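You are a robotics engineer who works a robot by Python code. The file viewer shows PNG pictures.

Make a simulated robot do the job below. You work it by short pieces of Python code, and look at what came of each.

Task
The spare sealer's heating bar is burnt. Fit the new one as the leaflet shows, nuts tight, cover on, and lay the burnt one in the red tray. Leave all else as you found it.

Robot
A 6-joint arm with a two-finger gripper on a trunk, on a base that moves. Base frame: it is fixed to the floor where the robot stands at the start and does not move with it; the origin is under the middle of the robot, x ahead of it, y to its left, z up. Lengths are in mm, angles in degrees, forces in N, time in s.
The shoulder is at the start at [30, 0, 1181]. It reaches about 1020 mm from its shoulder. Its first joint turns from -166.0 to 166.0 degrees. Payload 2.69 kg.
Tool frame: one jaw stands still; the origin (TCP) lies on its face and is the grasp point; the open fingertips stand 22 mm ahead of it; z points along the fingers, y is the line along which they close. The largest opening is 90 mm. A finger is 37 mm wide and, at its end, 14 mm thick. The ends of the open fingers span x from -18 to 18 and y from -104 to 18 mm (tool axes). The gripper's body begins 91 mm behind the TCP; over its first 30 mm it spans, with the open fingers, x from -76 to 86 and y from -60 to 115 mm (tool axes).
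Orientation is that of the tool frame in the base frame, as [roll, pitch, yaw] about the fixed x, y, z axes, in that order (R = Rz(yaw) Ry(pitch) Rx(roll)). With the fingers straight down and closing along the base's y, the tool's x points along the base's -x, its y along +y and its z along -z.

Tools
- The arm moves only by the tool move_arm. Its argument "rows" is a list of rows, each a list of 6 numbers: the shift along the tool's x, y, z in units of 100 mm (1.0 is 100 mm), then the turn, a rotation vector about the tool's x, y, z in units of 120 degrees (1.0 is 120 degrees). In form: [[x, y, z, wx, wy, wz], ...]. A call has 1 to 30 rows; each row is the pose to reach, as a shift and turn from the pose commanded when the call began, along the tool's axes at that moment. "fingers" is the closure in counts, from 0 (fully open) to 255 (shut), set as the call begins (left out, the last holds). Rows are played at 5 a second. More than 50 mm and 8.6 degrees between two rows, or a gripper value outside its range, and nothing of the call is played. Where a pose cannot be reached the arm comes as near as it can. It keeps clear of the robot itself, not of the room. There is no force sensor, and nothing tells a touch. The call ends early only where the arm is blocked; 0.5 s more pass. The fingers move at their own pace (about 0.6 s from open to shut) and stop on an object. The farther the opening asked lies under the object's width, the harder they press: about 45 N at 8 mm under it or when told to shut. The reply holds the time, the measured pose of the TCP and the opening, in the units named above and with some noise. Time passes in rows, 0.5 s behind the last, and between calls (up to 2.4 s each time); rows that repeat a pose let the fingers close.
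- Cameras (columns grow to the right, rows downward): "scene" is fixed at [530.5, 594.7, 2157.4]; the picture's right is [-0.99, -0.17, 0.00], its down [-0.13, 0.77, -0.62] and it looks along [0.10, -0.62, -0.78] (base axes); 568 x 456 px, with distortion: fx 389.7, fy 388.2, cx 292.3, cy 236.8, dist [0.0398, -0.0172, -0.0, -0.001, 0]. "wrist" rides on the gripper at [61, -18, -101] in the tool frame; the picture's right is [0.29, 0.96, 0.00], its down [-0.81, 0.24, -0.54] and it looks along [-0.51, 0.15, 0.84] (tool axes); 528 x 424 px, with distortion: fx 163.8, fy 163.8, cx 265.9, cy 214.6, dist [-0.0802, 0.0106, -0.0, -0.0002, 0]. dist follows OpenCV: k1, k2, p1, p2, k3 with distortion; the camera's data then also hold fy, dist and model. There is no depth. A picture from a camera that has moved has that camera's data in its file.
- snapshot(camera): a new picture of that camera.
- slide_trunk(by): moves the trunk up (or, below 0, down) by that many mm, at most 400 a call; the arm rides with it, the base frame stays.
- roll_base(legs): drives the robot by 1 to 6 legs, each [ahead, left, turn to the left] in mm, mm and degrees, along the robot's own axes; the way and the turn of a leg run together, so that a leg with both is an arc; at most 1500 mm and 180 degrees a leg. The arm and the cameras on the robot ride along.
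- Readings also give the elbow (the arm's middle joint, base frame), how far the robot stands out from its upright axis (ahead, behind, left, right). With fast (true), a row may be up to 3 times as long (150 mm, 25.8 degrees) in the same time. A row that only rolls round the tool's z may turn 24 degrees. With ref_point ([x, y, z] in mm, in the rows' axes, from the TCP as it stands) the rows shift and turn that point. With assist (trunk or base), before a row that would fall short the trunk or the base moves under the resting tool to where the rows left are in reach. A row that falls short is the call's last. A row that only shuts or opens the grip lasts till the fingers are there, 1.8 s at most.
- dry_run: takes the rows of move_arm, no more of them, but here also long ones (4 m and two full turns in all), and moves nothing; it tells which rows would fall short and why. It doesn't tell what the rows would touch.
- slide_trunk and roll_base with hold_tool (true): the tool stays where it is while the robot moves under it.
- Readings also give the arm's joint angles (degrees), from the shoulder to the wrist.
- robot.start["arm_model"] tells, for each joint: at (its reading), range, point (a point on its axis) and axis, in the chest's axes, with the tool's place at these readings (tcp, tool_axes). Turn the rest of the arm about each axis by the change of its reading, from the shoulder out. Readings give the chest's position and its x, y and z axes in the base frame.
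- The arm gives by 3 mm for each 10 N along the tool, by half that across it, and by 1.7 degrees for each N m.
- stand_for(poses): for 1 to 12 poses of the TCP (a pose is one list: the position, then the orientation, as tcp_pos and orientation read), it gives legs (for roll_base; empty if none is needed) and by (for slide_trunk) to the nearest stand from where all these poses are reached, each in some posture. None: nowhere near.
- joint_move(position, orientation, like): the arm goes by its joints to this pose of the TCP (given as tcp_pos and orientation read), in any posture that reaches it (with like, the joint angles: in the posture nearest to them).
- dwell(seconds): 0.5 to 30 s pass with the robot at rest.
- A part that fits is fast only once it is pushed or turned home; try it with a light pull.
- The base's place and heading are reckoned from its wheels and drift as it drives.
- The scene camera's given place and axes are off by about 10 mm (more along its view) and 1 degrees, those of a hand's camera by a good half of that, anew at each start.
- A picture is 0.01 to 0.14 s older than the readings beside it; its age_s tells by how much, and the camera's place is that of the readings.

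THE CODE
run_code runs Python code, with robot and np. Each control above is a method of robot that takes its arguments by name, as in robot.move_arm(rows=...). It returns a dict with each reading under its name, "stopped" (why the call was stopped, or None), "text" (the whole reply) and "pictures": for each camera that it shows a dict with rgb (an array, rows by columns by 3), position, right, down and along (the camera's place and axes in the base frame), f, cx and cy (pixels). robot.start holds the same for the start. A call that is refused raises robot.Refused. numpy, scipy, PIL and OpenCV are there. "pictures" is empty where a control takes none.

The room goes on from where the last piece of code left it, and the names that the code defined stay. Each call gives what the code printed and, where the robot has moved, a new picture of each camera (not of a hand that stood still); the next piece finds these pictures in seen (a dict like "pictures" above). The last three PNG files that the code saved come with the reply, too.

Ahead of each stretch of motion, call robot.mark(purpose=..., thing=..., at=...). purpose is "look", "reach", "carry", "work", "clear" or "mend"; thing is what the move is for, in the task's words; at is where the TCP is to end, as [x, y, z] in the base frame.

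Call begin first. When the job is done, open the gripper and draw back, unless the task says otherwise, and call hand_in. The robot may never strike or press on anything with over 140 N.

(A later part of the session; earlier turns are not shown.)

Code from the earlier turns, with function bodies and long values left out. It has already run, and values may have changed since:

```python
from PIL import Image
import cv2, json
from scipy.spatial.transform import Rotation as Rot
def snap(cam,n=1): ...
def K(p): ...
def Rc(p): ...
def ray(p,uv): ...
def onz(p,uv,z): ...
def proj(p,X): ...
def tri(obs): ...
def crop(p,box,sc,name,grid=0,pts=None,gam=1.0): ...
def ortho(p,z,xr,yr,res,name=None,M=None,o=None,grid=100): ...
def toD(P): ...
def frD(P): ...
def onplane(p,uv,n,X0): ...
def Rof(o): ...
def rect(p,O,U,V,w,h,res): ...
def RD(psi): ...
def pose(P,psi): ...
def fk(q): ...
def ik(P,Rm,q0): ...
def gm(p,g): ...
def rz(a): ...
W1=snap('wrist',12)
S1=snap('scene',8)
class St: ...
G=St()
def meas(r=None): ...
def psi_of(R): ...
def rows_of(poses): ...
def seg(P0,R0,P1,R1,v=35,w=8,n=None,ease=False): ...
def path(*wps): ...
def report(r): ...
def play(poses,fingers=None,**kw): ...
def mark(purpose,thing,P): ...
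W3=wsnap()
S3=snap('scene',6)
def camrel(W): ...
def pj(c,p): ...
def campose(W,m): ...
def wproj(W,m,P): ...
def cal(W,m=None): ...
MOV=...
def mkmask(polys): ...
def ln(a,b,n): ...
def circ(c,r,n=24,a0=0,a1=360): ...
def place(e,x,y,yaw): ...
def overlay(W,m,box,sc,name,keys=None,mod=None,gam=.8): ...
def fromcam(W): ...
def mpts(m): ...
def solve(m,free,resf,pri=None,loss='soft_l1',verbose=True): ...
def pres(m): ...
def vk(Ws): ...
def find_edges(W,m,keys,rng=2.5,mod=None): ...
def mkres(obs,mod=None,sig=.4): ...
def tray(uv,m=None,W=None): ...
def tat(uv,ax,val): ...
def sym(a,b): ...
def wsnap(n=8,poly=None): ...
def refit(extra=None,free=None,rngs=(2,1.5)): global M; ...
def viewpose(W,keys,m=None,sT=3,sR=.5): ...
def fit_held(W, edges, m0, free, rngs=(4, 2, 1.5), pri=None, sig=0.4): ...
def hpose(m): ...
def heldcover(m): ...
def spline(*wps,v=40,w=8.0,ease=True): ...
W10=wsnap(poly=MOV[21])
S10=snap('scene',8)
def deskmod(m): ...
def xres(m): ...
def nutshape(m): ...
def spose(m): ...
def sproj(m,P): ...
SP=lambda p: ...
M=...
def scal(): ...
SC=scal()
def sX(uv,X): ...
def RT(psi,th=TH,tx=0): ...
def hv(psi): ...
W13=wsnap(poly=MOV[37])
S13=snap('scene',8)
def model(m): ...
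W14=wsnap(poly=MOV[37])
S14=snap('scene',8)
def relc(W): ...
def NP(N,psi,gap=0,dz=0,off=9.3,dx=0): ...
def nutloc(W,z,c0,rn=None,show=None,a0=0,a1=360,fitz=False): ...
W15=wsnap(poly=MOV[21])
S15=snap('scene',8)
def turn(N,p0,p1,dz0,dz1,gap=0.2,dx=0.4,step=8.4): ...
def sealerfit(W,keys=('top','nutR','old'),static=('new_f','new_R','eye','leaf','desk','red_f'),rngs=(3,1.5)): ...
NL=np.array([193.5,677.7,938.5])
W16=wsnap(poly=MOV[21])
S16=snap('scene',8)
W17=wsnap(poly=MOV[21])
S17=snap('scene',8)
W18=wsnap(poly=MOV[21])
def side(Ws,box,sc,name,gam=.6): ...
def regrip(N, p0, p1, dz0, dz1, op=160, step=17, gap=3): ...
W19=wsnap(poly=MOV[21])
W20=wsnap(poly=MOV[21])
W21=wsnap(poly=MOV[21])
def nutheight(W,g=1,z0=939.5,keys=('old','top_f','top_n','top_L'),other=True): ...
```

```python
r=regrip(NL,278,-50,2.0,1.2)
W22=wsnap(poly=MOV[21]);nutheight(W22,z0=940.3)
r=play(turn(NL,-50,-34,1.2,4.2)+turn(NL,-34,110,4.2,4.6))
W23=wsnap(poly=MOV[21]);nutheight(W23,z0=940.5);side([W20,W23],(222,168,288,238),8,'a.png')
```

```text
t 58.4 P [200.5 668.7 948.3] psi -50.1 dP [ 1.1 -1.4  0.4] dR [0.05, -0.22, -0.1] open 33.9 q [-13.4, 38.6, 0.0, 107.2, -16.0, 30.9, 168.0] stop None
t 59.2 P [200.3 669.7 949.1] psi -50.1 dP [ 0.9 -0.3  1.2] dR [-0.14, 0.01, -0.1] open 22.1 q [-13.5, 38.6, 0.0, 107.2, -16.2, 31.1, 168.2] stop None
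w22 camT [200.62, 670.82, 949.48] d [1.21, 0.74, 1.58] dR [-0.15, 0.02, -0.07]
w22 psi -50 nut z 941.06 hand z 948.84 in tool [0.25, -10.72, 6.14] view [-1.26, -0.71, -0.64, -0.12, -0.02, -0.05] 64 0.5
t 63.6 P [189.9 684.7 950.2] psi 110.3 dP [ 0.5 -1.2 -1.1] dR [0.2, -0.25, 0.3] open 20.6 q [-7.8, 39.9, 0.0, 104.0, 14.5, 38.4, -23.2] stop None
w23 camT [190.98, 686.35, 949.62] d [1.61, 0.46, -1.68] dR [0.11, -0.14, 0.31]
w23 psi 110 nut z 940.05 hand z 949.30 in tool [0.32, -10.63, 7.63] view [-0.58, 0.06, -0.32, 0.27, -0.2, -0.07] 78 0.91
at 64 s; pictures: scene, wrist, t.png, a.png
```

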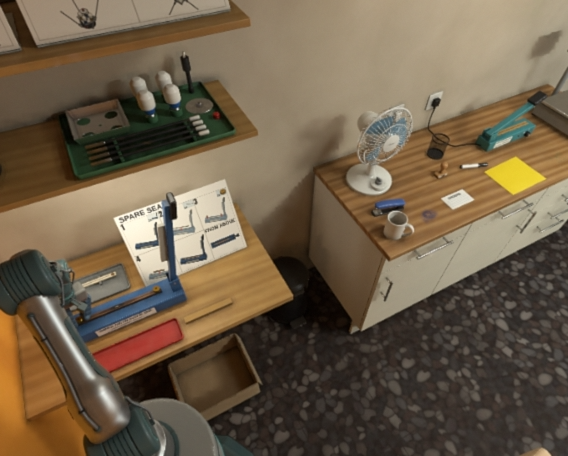

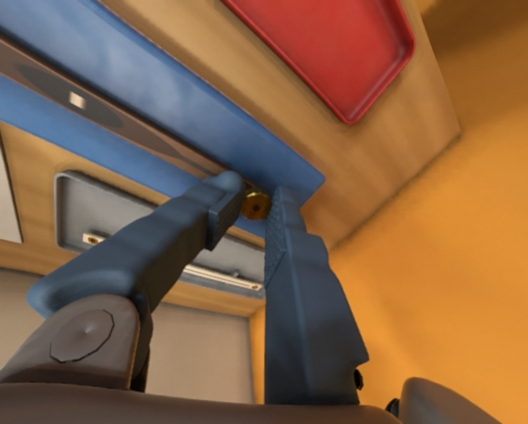

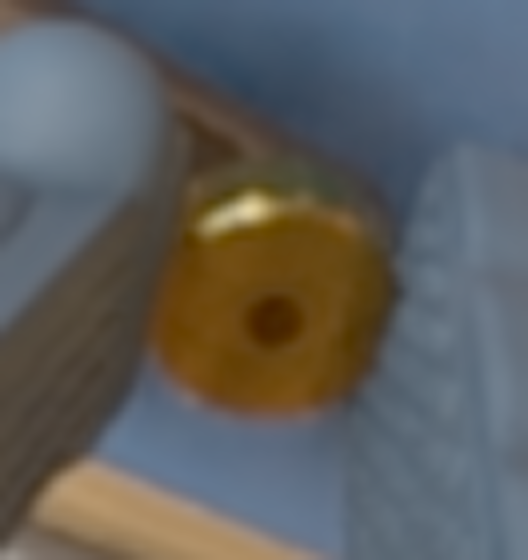

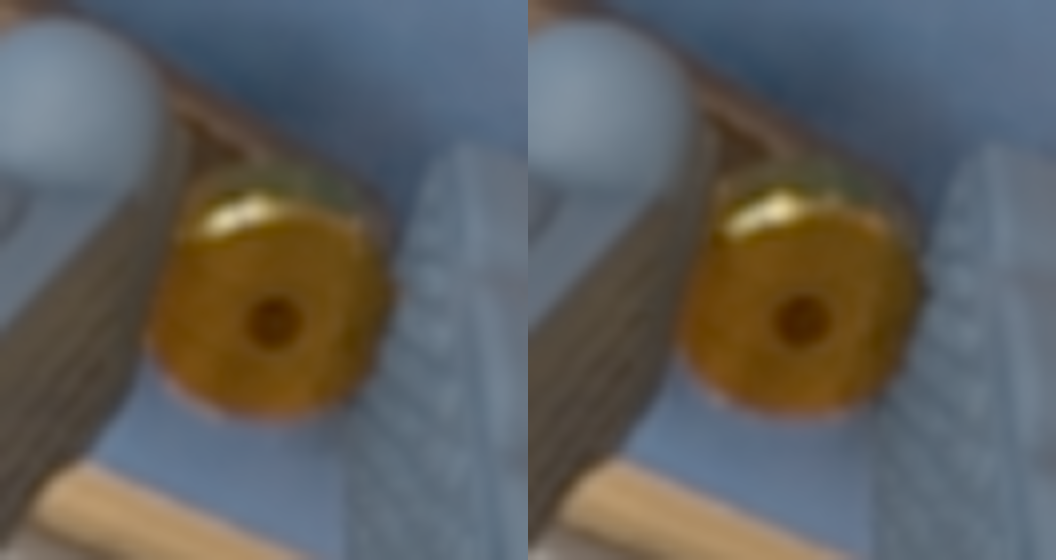

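```python
r=play(turn(NL,110,278,4.4,4.4))
W24=wsnap(poly=MOV[21]);nutheight(W24,z0=941.3);side([W21,W24],(222,168,288,238),8,'a.png')
```

```text
t 67.9 P [195.  667.6 950.3] psi -82.0 dP [ 0.3 -0.2 -0.8] dR [0.1, 0.01, -0.0] open 20.6 q [-13.8, 39.7, 0.0, 104.3, -14.8, 37.7, -161.4] stop None
w24 camT [194.32, 668.86, 951.66] d [-0.4, 1.11, 0.56] dR [-0.02, -0.16, -0.08]
w24 psi -82 nut z 941.56 hand z 950.53 in tool [0.43, -10.02, 7.51] view [-0.19, 0.05, -1.13, 0.13, 0.04, 0.02] 140 0.78
at 68 s; pictures: scene, wrist, t.png, a.png
```

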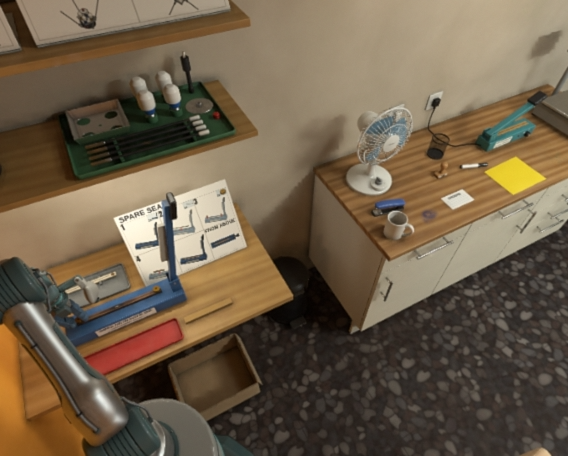

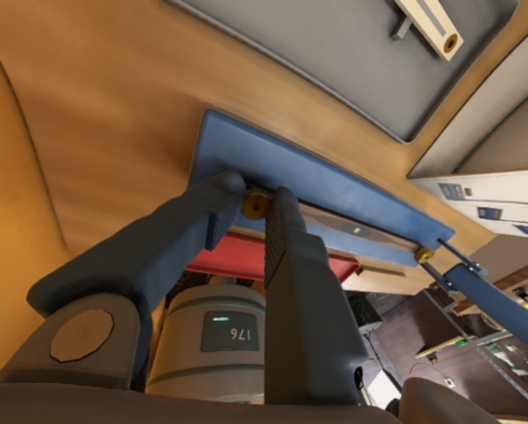

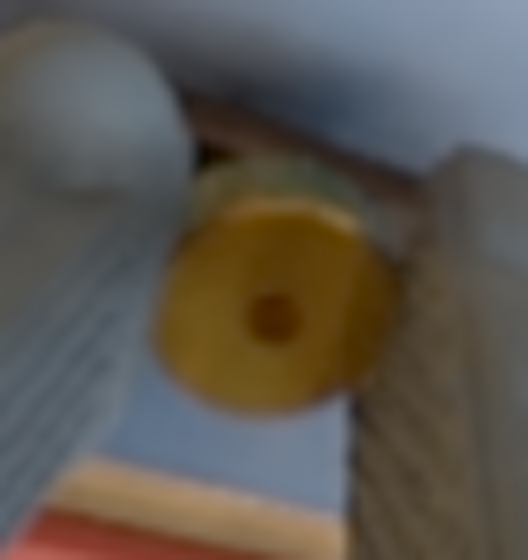

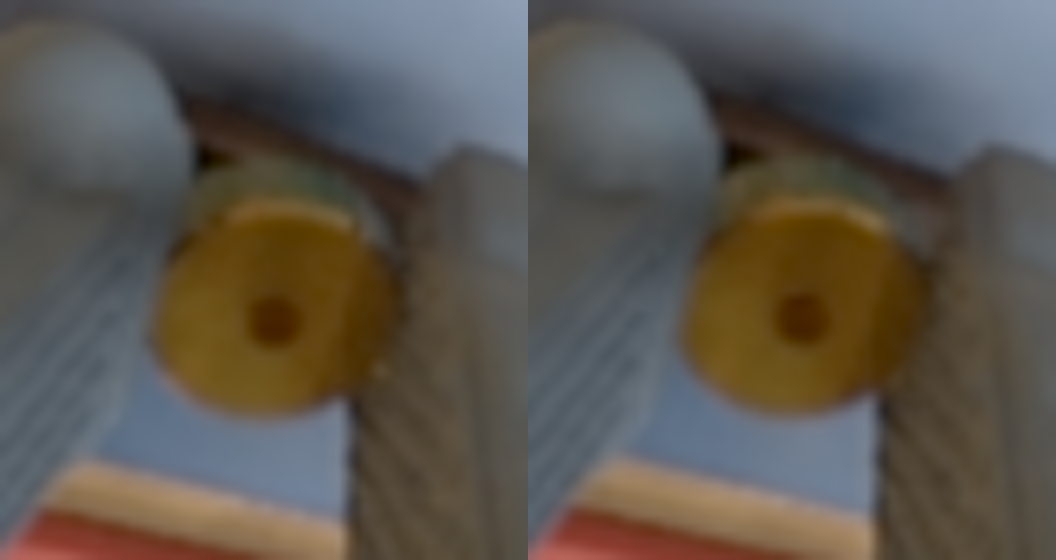

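```python
r=play([NP(NL,278,.2,6.6,dx=.4)])
W25=wsnap(poly=MOV[21]);nutheight(W25,z0=942.3);side([W24,W25],(222,168,288,238),8,'a.png')
```

```text
t 68.3 P [195.  667.6 950.3] psi -82.0 dP [ 0.3 -0.2 -3. ] dR [0.1, 0.01, -0.0] open 20.6 q [-13.8, 39.6, 0.0, 104.4, -14.8, 37.6, -161.4] stop None
w25 camT [194.31, 668.92, 951.69] d [-0.41, 1.17, -1.61] dR [-0.04, -0.15, -0.03]
w25 psi -82 nut z 941.54 hand z 950.53 in tool [0.41, -10.07, 7.53] view [-0.13, -0.05, -1.15, 0.15, 0.08, 0.03] 139 0.77
at 68 s; pictures: scene, wrist, t.png, a.png
```

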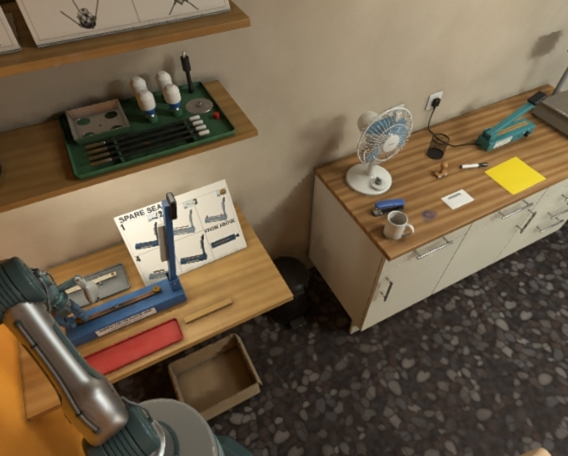

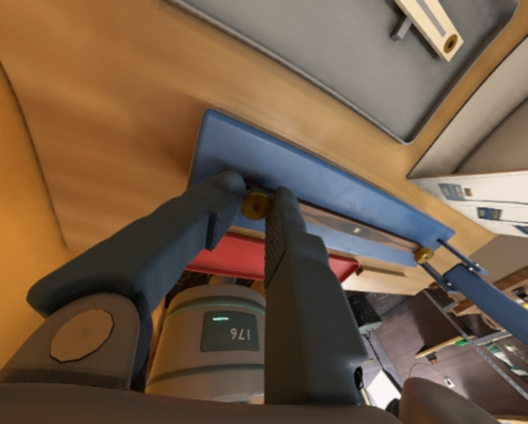

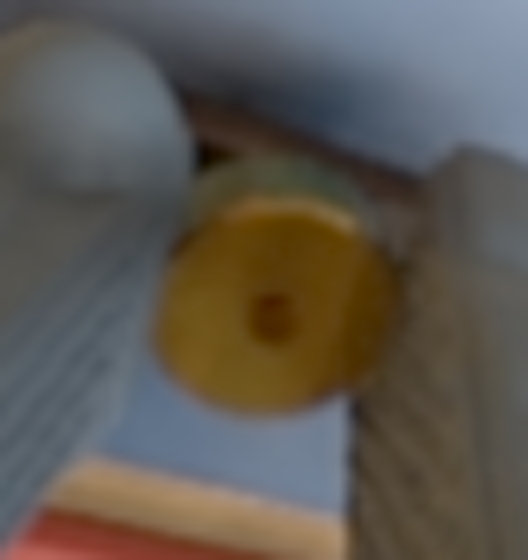

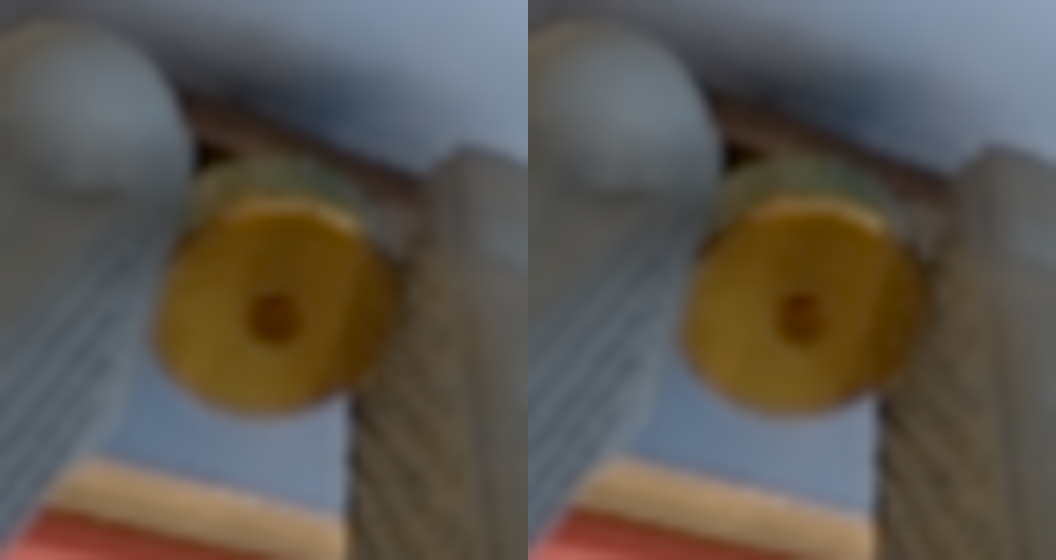

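```python
W26=wsnap(poly=MOV[21]);nutheight(W26,z0=942.3);print(G.last['text'])
```

```text
w26 camT [194.31, 668.92, 951.69] d [-0.41, 1.17, -1.61] dR [-0.04, -0.15, -0.03]
w26 psi -82 nut z 941.54 hand z 950.52 in tool [0.42, -10.06, 7.52] view [-0.14, -0.04, -1.16, 0.14, 0.08, 0.03] 139 0.78
time_s: 68.3
tcp_pos: [1309.2, 78.5, 950.3]
orientation: [171.1, 0.0, -45.4]
opening: 20.6
joint angles: [-13.8, 39.6, 0.0, 104.4, -14.8, 37.6, -161.4]
elbow: [1136.2, 267.8, 1467.7]
joints allow a turn about the tool's z of: [330.0, -10.0]
trunk travel left (down, up): [-250.0, 290.0]
robot x, y, heading: [892.7, 466.2, -52.4]
stands out: [647.0, 270.0, 270.0, 270.0]
chest position: [896.5, 467.6, 1182.1]
chest axes: [[0.6088, -0.7933, -0.0044], [0.7933, 0.6089, -0.0011], [0.0035, -0.0028, 1.0]]
at 68 s; pictures: none, as the robot has not moved
```

```python
r=regrip(NL,278,-50,3.0,1.0)
W27=wsnap(poly=MOV[21]);nutheight(W27,z0=941.3)
r=play(turn(NL,-50,-34,1.0,3.4)+turn(NL,-34,110,3.4,4.0))
W28=wsnap(poly=MOV[21]);nutheight(W28,z0=941.5);side([W23,W28],(222,168,288,238),8,'a.png')
```

```text
t 73.6 P [202.2 669.7 948.5] psi -50.1 dP [ 2.8 -0.4  0.8] dR [0.06, -0.08, -0.1] open 34.1 q [-13.4, 38.7, 0.0, 107.0, -15.7, 31.1, 167.7] stop None
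t 74.3 P [200.7 670.2 948.5] psi -50.1 dP [1.3 0.1 0.8] dR [-0.0, -0.0, -0.1] open 22.3 q [-13.5, 38.6, 0.0, 107.1, -15.8, 31.1, 167.9] stop None
w27 camT [201.27, 670.9, 949.17] d [1.86, 0.82, 1.47] dR [0.13, 0.04, -0.09]
w27 psi -50 nut z 941.37 hand z 948.38 in tool [-0.12, -10.8, 5.4] view [-1.51, -0.75, -0.78, -0.05, -0.04, -0.05] 65 0.51
t 78.7 P [190.6 685.3 950.3] psi 110.3 dP [ 1.2 -0.6 -0.4] dR [0.1, -0.28, 0.3] open 21.4 q [-8.0, 39.9, 0.0, 104.0, 14.1, 38.3, -22.8] stop None
w28 camT [190.12, 687.34, 949.88] d [0.75, 1.45, -0.82] dR [-0.09, -0.2, 0.29]
w28 psi 110 nut z 940.74 hand z 949.07 in tool [0.46, -10.64, 6.76] view [0.35, -0.71, -0.8, 0.22, -0.26, -0.04] 79 0.93
at 79 s; pictures: scene, wrist, t.png, a.png
```

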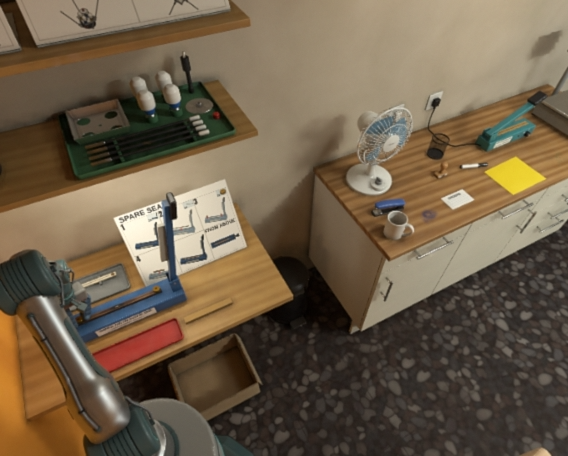

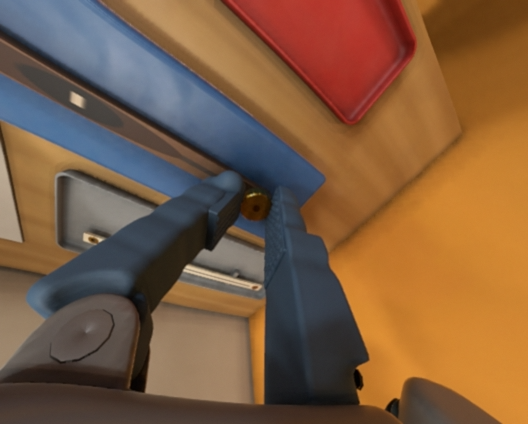

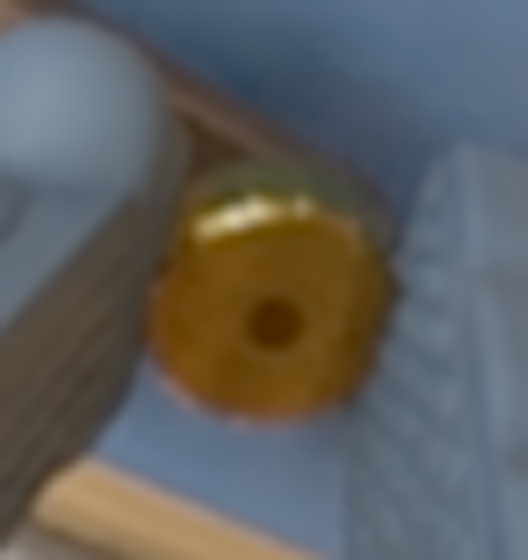

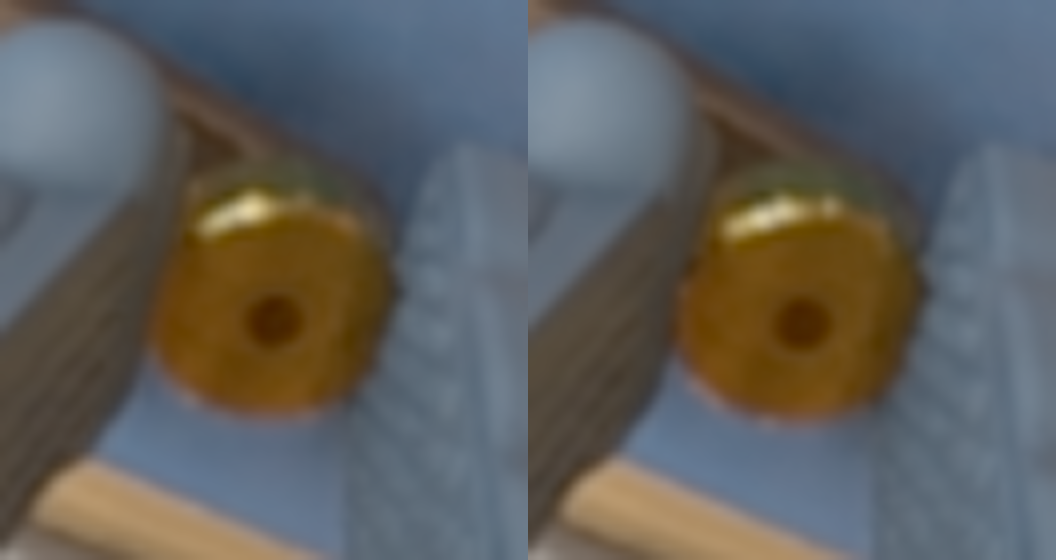

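```python
r=play(turn(NL,110,278,4.0,5.2,step=15.5),fast=True)
W29=wsnap(poly=MOV[21]);nutheight(W29,z0=942.3);sealerfit(W29);side([W24,W29],(222,168,288,238),8,'a.png')
```

```text
t 81.2 P [195.1 667.4 949.6] psi -81.9 dP [ 0.4 -0.4 -2.3] dR [0.2, 0.03, 0.1] open 21.4 q [-13.7, 39.8, 0.0, 104.2, -14.4, 37.7, -161.9] stop None
w29 camT [195.27, 668.89, 949.68] d [0.55, 1.14, -2.22] dR [0.26, 0.08, 0.05]
w29 psi -82 nut z 942.15 hand z 950.17 in tool [0.6, -10.02, 6.59] view [-1.24, -0.17, 0.49, 0.04, -0.01, -0.01] 139 0.73
sealer [0.98, -0.76, -0.03] view [-0.24, -0.58, 0.12, -0.09, -0.01, -0.02] rms 0.67
at 81 s; pictures: scene, wrist, t.png, a.png
```

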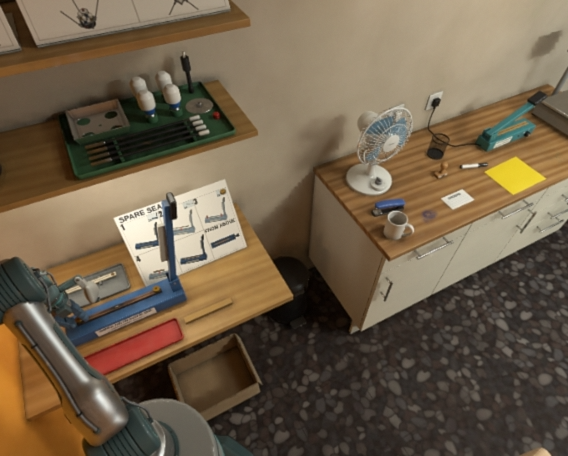

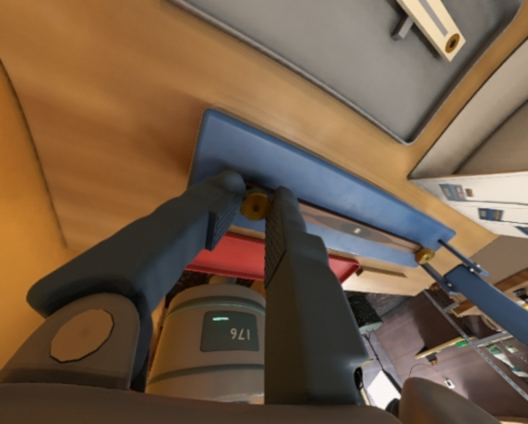

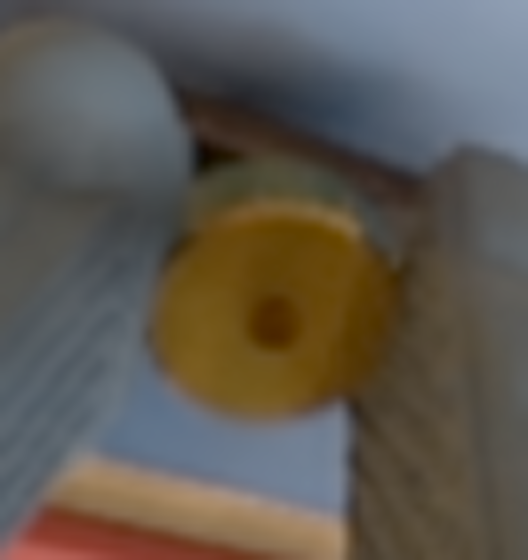

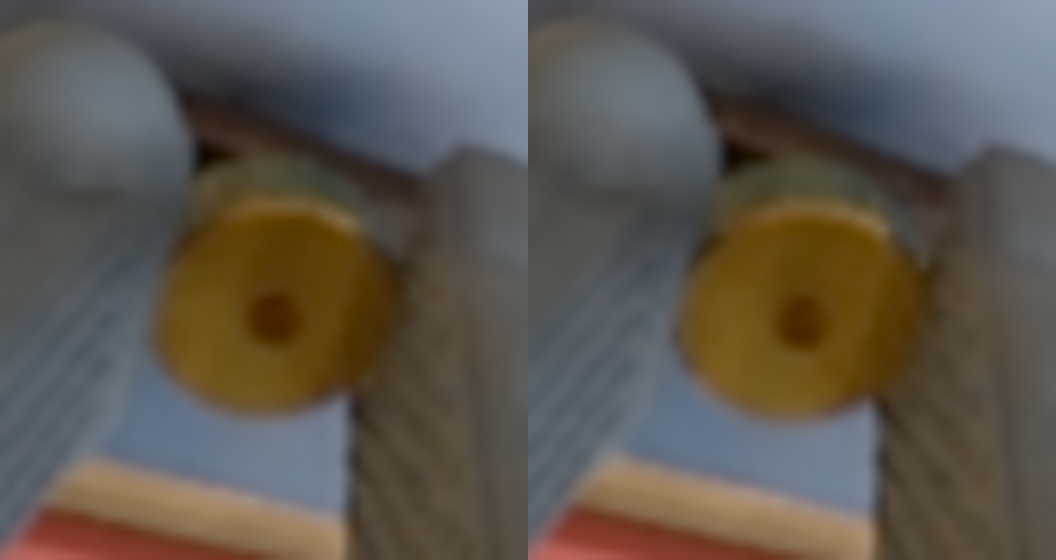

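```python
def stroke_off(N,p0,p1,dzg,pull=4.4,step=15.5):
    ps=turn(N,p0,p1,dzg,dzg+1.6,step=step)
    ps[-2]=NP(N,p1-step,.2,dzg+3,dx=.4);ps[-1]=NP(N,p1,.2,dzg+pull,dx=.4)
    return play(ps,fast=True)
TURNL=1306
r=regrip(NL,278,-50,3.0,1.6)
r=stroke_off(NL,-50,278,1.6);TURNL+=328
W30=wsnap(poly=MOV[21]);nutheight(W30,z0=942.9);side([W29,W30],(222,168,288,238),8,'a.png')
```

```text
t 86.5 P [199.9 669.  949.3] psi -50.1 dP [ 0.5 -1.1  1. ] dR [0.04, -0.36, -0.1] open 33.3 q [-13.4, 38.5, 0.0, 107.3, -16.1, 30.7, 168.0] stop None
t 87.2 P [200.7 669.2 949.3] psi -50.1 dP [ 1.3 -0.9  1. ] dR [0.12, -0.29, -0.1] open 22.4 q [-13.5, 38.5, 0.0, 107.4, -16.1, 30.7, 168.1] stop None
t 92.2 P [195.4 667.4 953.9] psi -81.8 dP [ 0.6 -0.3  1.2] dR [-0.14, 0.28, 0.2] open 21.2 q [-13.7, 39.7, 0.0, 103.8, -14.5, 38.6, -162.1] stop None
w30 camT [195.75, 668.51, 952.29] d [1.03, 0.76, -0.41] dR [-0.14, 0.3, 0.23]
w30 psi -82 nut z 945.33 hand z 953.13 in tool [0.21, -10.37, 6.25] view [-1.23, -0.07, 0.84, 0.05, 0.07, -0.15] 140 0.92
at 92 s; pictures: scene, wrist, t.png, a.png
```

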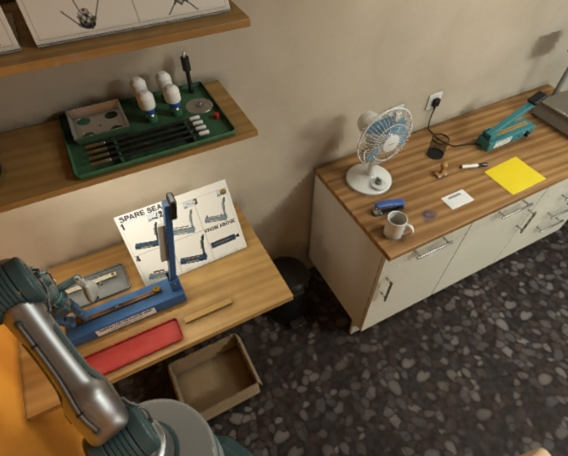

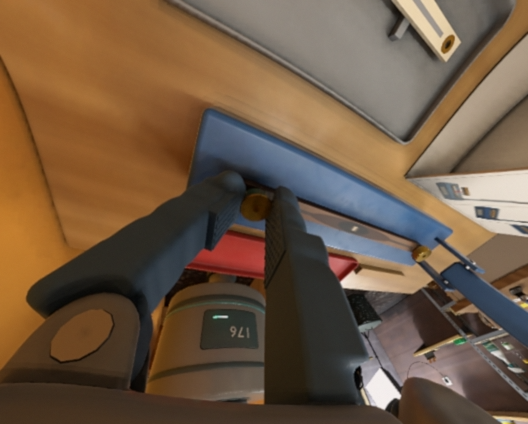

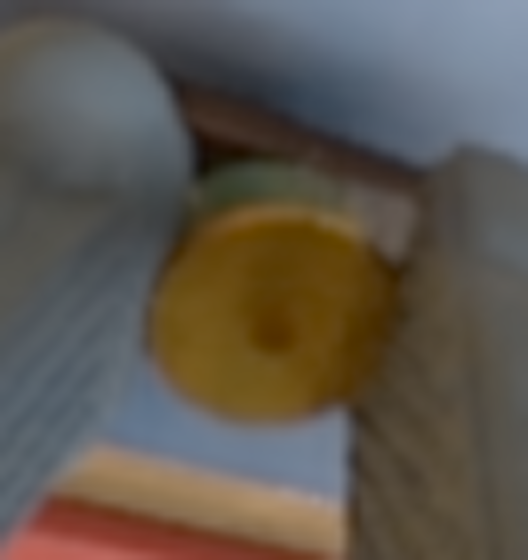

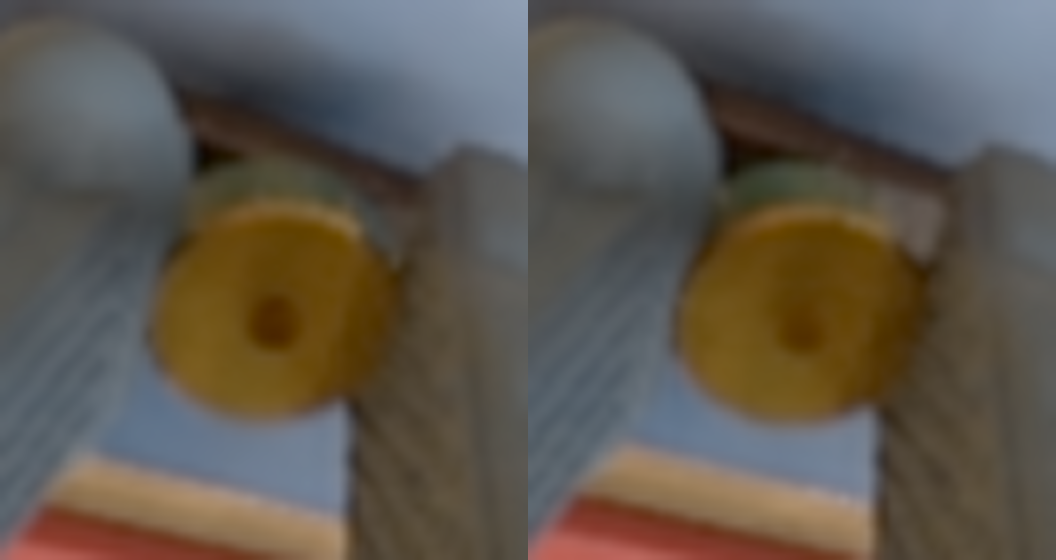

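```python
mark('carry',"left nut (to the desk)",[150,790,872])
r=play([NP(NL,278,.2,10,dx=.4),NP(NL,278,.2,17,dx=.4),NP(NL,278,.2,30,dx=.4)])
W31=wsnap(12,poly=MOV[21]);side([W15,W30,W31],(222,158,288,238),8,'a.png');crop(W31,(150,90,400,290),6,'b.png',gam=.6,grid=10)
```

```text
t 94.0 P [193.2 667.9 976.3] psi -82.0 dP [-1.5  0.1 -0.4] dR [-0.14, 0.28, 0.0] open 21.2 q [-13.7, 37.2, 0.0, 103.9, -13.8, 40.9, -162.8] stop None
w31 camT [193.85, 668.13, 976.89] d [-0.87, 0.38, 0.19] dR [-0.05, 0.26, -0.07]
at 94 s; pictures: scene, wrist, t.png, a.png, b.png
```

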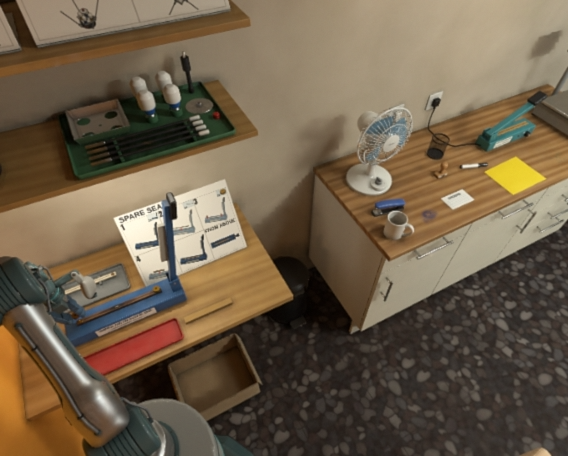

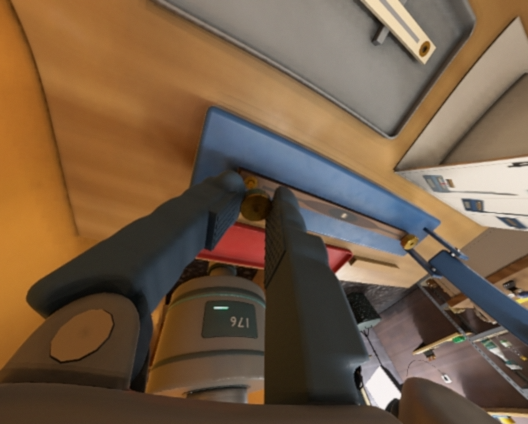

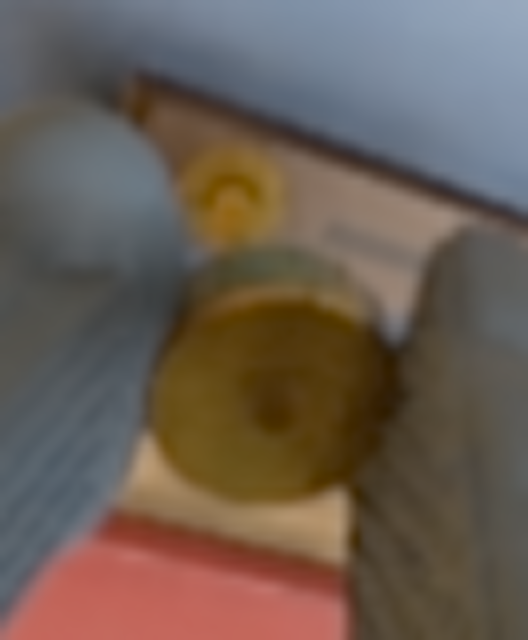

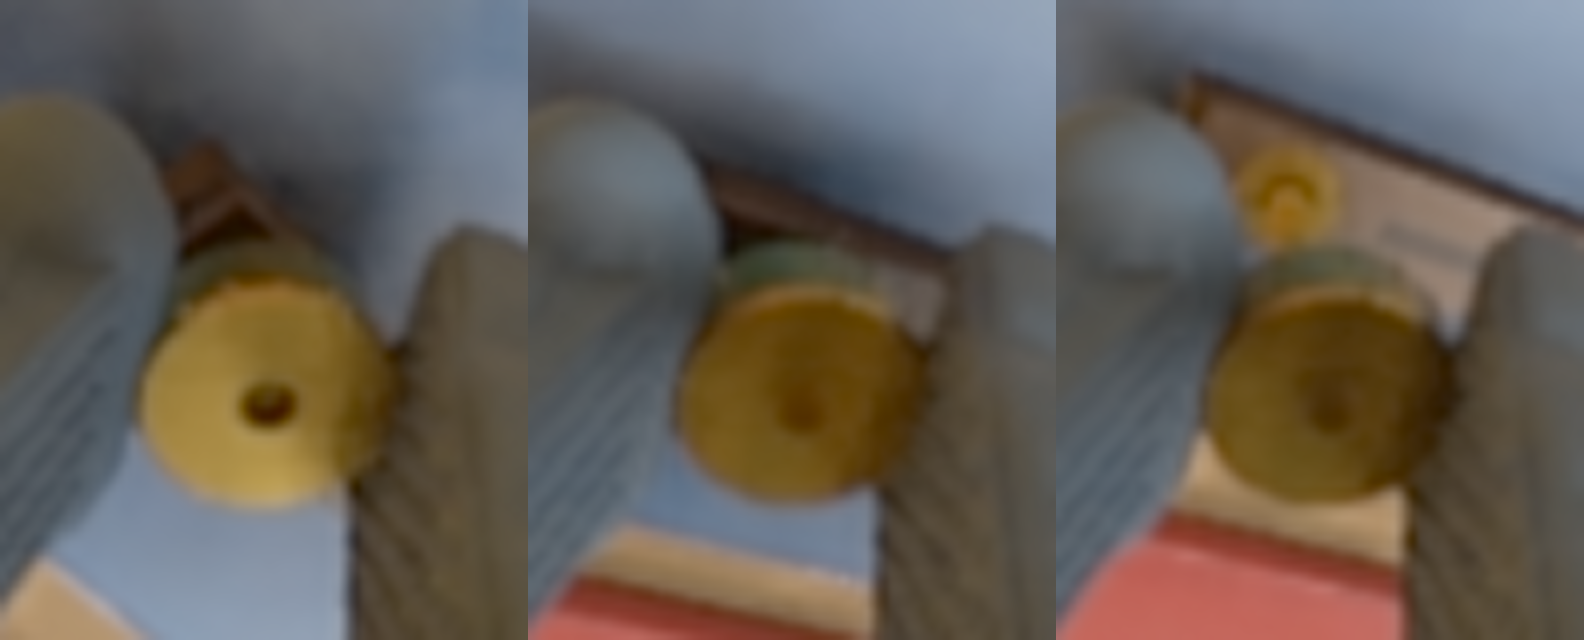

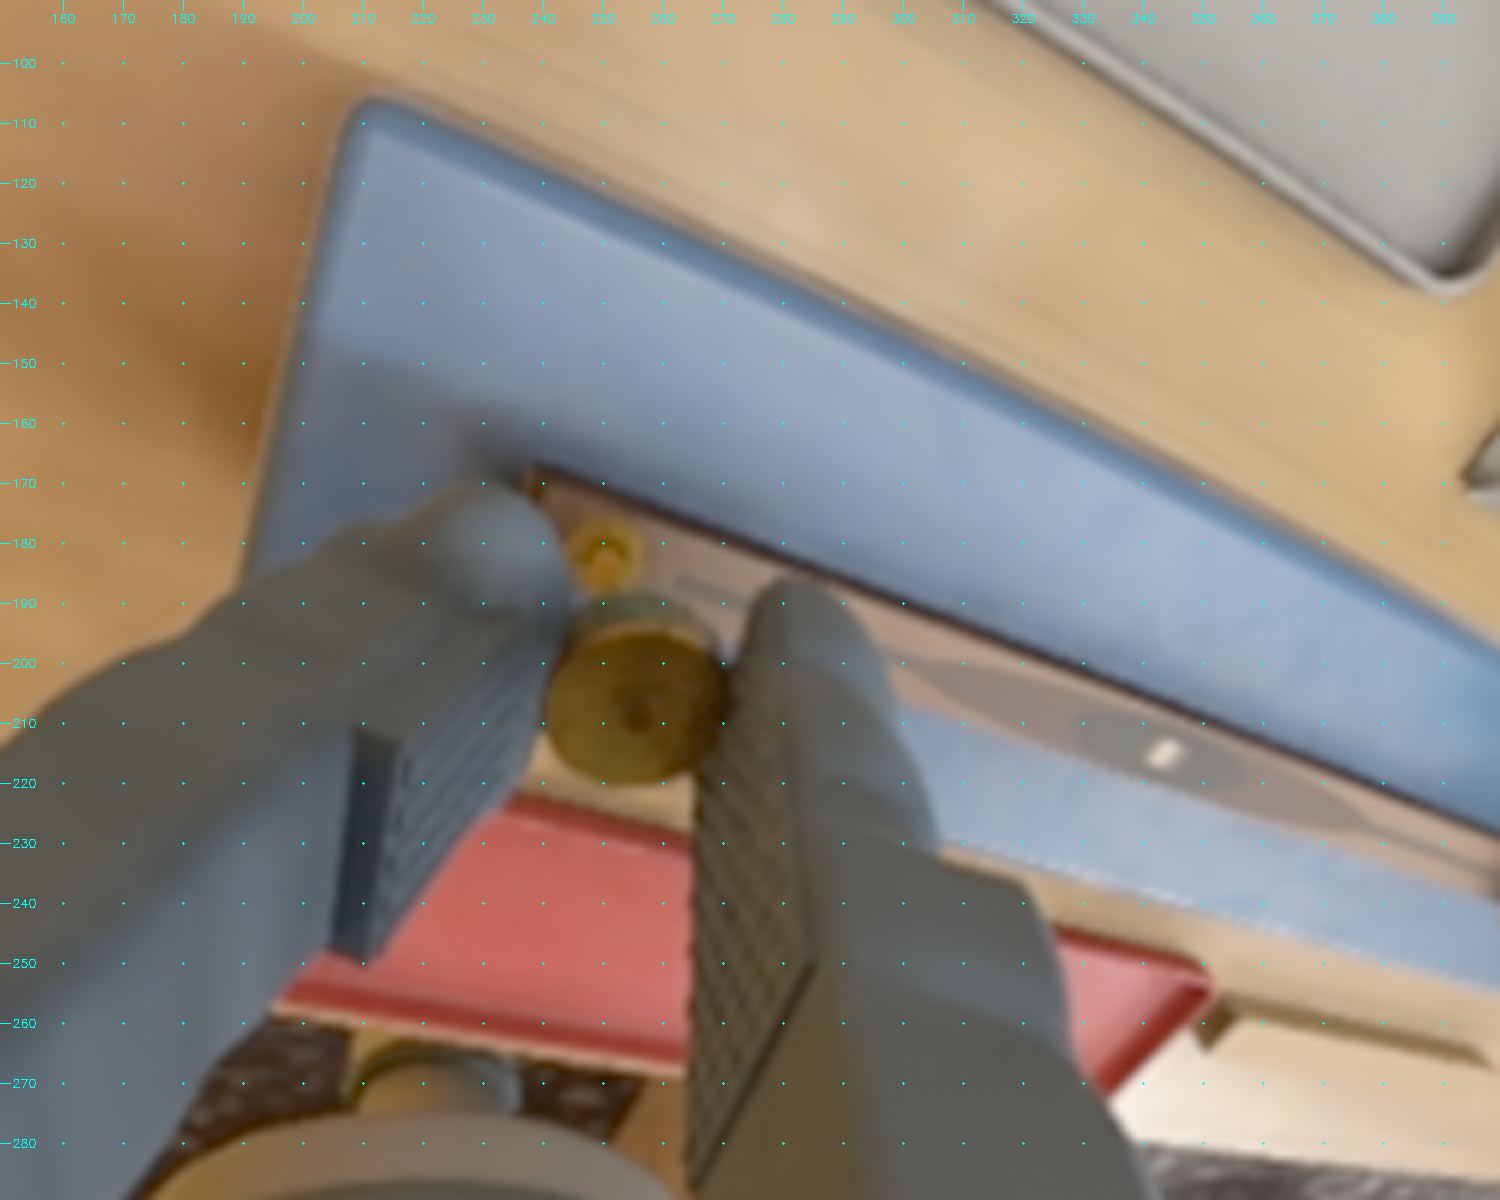

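```python
for W,uvs in [(W13,[(467,172),(450,90),(433,5)]),(W20,[(462,133),(330,252),(250,317)]),(W1,[(418,105)])]:
    print([onz(cal(W),uv,850) for uv in uvs])
print('grey rim',[onz(cal(W31),uv,862) for uv in [(160,3),(260,65),(385,137),(430,85),(473,30)]])
def heldnut(m):
    o=np.array([m['hx'],m['hy'],m['hz']]);R=Rot.from_euler('xy',[m['ha'],m['hb']],degrees=True).as_matrix()
    e=circ([0,0,0],m['rn'],48);f=circ([0,0,m['hh']],12.0,24,-60,60)
    return dict(top=(e[0]@R.T+o,e[1]@R.T),bot=(f[0]@R.T+o,f[1]@R.T))
for W in (W31,):
    Wm=dict(W);Wm['mask']=mkmask([[(279,183),(290,185),(372,360),(275,405),(274,218)],[(222,168),(236,175),(236,195),(232,225),(0,400),(0,300)]])
    m,Wt=fit_held(Wm,heldnut,dict(hx=.3,hy=-10.4,hz=6.3,ha=9,hb=0,hh=11),['hx','hy','ha','hb','hh'],rngs=(2,1.2))
overlay(Wt,m,(232,178,282,228),18,'a.png',mod=heldnut,gam=.6)
```

```text
[array([532.4, 899.2, 850. ]), array([320. , 897.6, 850. ]), array([199.6, 898.3, 850. ])]
[array([-20.2, 890.7, 850. ]), array([243.8, 898. , 850. ]), array([531.6, 907.4, 850. ])]
[array([-24.8, 886.1, 850. ])]
grey rim [array([290.9, 794.8, 862. ]), array([287.4, 702.6, 862. ]), array([297.5, 520.1, 862. ]), array([371.6, 509.5, 862. ]), array([425.8, 508.6, 862. ])]
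hx=-0.32(0.08) hy=-10.32(0.08) ha=8.10(1.01) hb=4.15(0.66) hh=8.13(0.22) | rms 0.92
at 94 s; pictures: a.png
```

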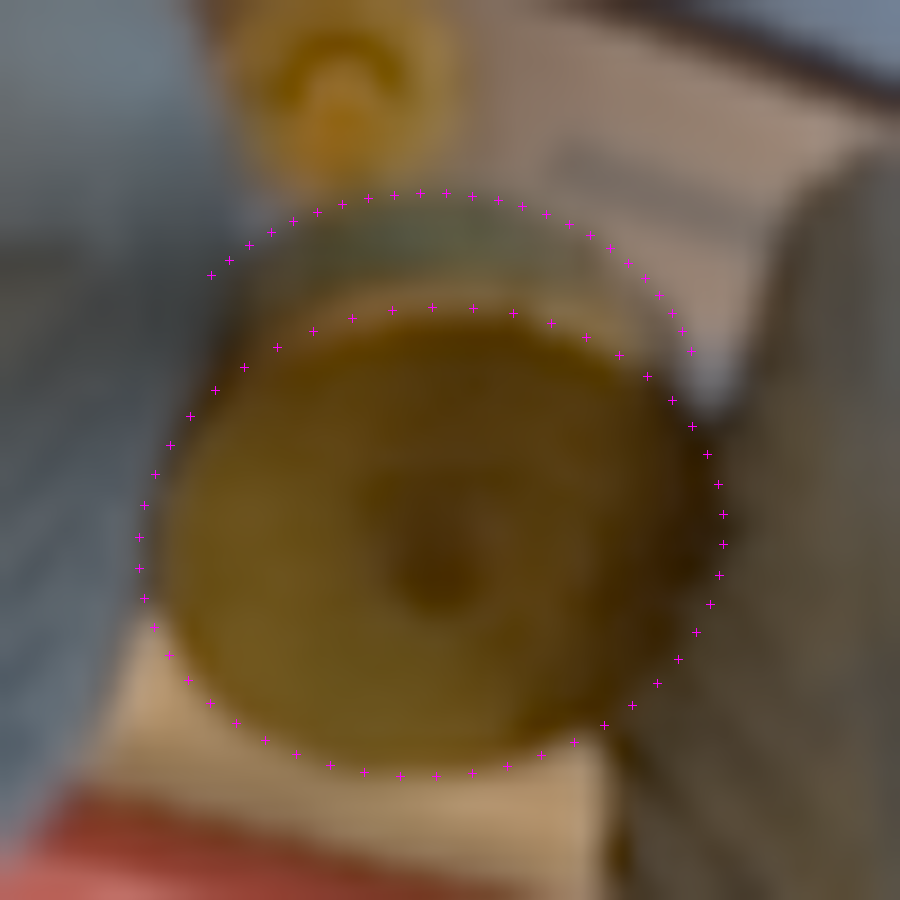

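```python
PL=np.array([150,787,862.8])
a=NP(PL,235,.2,0,dx=.4)
ps=spline((NP([175,745,955],255)[0],RT(255),30),(NP(PL,235,.2,45,dx=.4)[0],RT(235),30),(NP(PL,235,.2,14,dx=.4)[0],RT(235),18))+[NP(PL,235,.2,6,dx=.4),NP(PL,235,.2,1,dx=.4),NP(PL,235,.2,-1.8,dx=.4)]
print(len(ps));r=play(ps)
W32=wsnap(poly=MOV[21]);side([W31,W32],(222,158,288,238),8,'a.png')
```

```text
11
t 96.4 P [144.8 777.7 873. ] psi -124.7 dP [ 0.5 -0.7  3.8] dR [-0.0, 0.0, 0.3] open 21.2 q [-24.7, 49.5, 0.0, 100.4, -7.2, 37.9, -113.7] stop None
w32 camT [143.48, 777.41, 872.94] d [-0.9, -0.98, 3.74] dR [0.03, 0.03, 0.21]
at 96 s; pictures: scene, wrist, t.png, a.png
```

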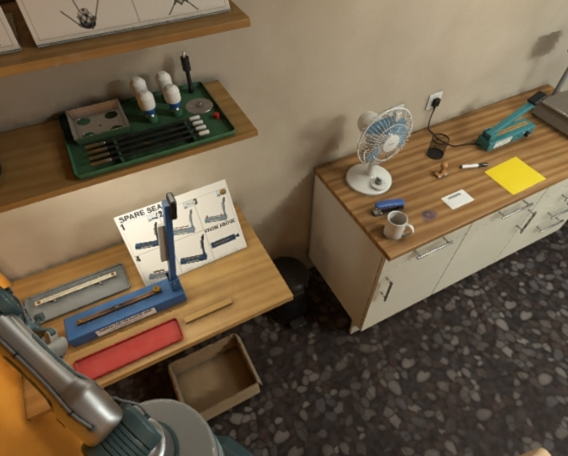

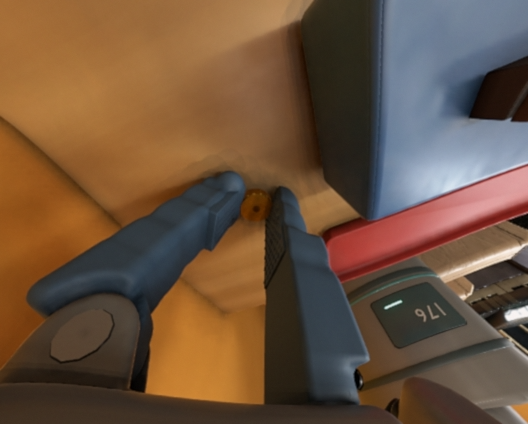

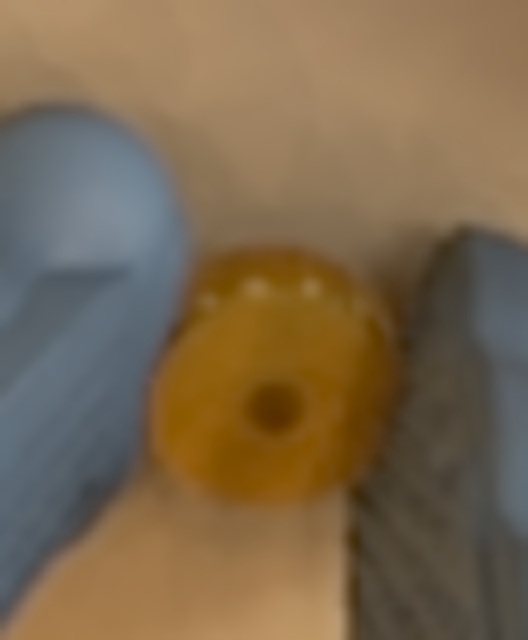

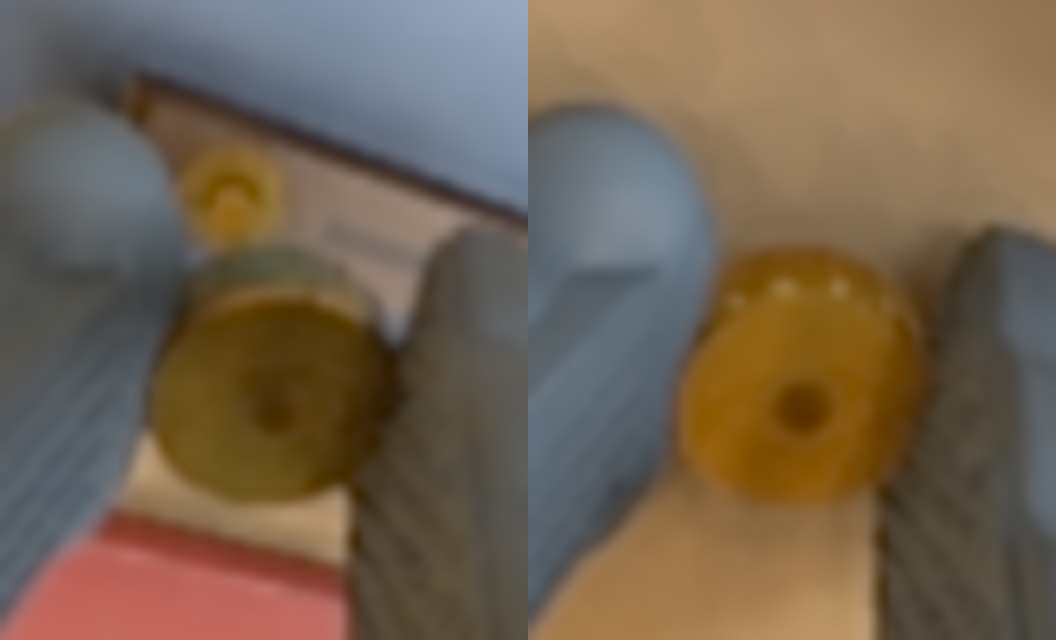

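```python
mark('clear',"left nut",NP(PL,235,2,40)[0])
r=play([NP(PL,235,.2,.5,dx=.4),NP(PL,235,1,1.2,dx=.4),NP(PL,235,2,2,dx=.4)],fingers=156)
W33=wsnap(poly=MOV[37]);side([W32,W33],(222,158,288,238),8,'a.png')
c=nutloc(W33,863,PL+[-1,-1,0]);c=nutloc(W33,863,c,fitz=True)
```

```text
t 97.3 P [145.5 776.9 873.2] psi -124.8 dP [2.2 0.  0.2] dR [0.08, -0.06, 0.2] open 34.8 q [-24.6, 49.2, 0.0, 100.7, -7.2, 37.8, -113.6] stop None
w33 camT [143.8, 777.36, 872.69] d [0.45, 0.44, -0.31] dR [0.08, -0.1, 0.16]
nut [149.55, 786.24, 863.0] in tool [-0.36, -11.95, 7.94] 32 1.5
nut [150.52, 785.78, 864.65] in tool [0.7, -11.87, 6.29] 32 1.47
at 97 s; pictures: scene, wrist, t.png, a.png
```

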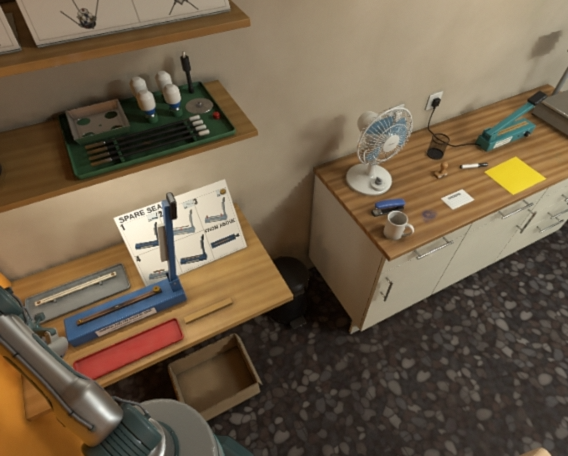

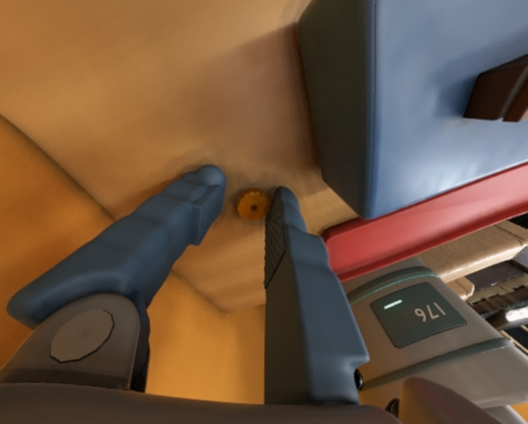

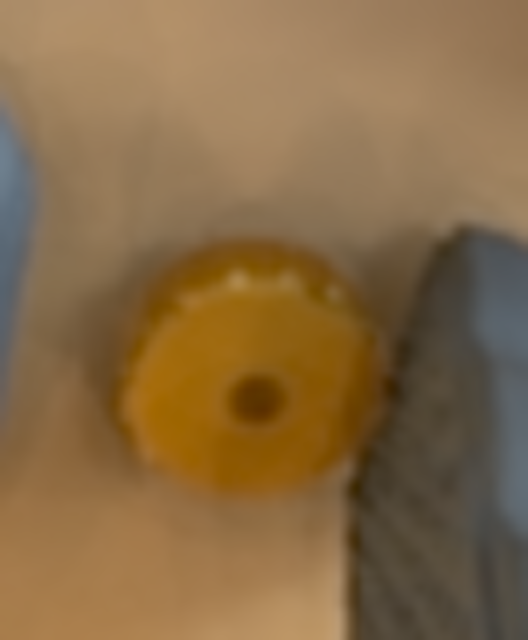

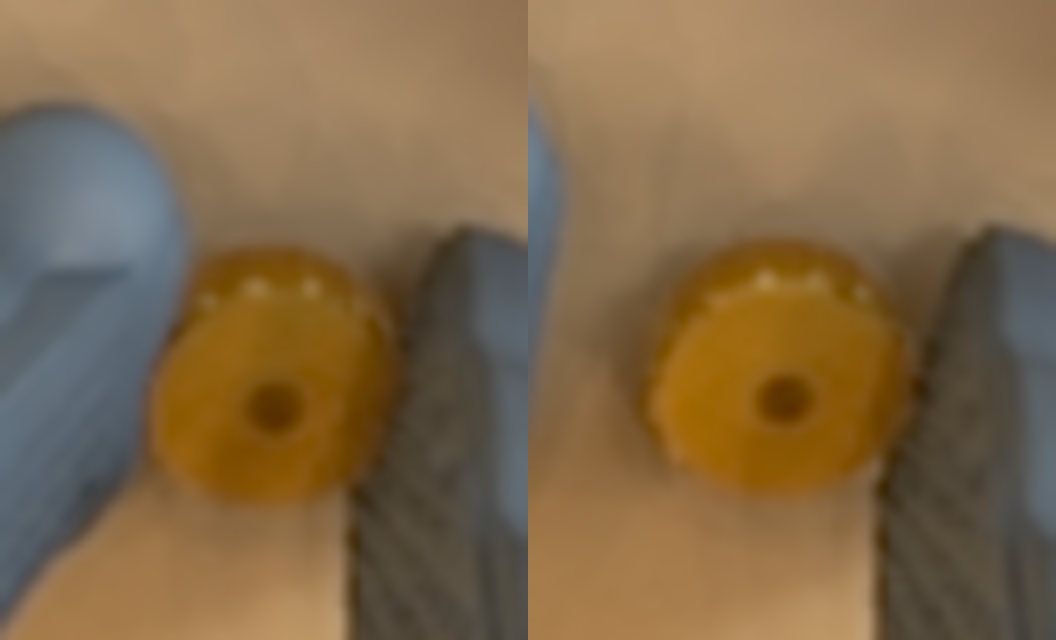

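```python
PL=np.array([150.0,786.0,863.6])
def toolcam(W):
    q=dict(SC);q['position']=(SC['position']-W['T'])@W['TR']
    for k in('right','down','along'): q[k]=SC[k]@W['TR']
    return q
SV={'1':(S1,W1),'3':(S3,W3),'10':(S10,W10),'13':(S13,W13),'14':(S14,W14),'15':(S15,W15),'16':(S16,W16),'17':(S17,W17)}
def showtool(k,pts,sc=9,half=42,lines=()):
    S,W=SV[k];q=toolcam(W);c=proj(q,[0,0,-130])[0].astype(int);box=(max(c[0]-half,0),c[1]-half,max(c[0]-half,0)+2*half,c[1]+half)
    crop(S,box,sc,'t.png',grid=10,gam=.65,pts=proj(q,pts) if len(pts) else None);im=np.array(Image.open('t.png'))
    for L,col in lines:
        uv=((proj(q,L)-box[:2]+.5)*sc).astype(np.int32);cv2.polylines(im,[uv],False,col,1)
    cv2.putText(im,k,(30,60),0,1,(255,255,0),2);return im
ax=[(np.array([[0,0,22],[0,0,-238]]),(255,0,0)),(np.array([[60,0,-121],[0,0,-121]]),(255,255,0)),(np.array([[0,-60,-121],[0,0,-121]]),(0,255,0))]
pts=[[0,0,0],[0,0,-91],[0,0,-168],[0,0,-238]]
Image.fromarray(np.hstack([showtool(k,pts,lines=ax) for k in('1','16')])).save('a.png')
Image.fromarray(np.hstack([showtool(k,pts,lines=ax) for k in('13','10')])).save('b.png')
Image.fromarray(np.hstack([showtool(k,pts,lines=ax) for k in('15','17')])).save('c.png')
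```

```text
at 97 s; pictures: b.png, t.png, c.png
```

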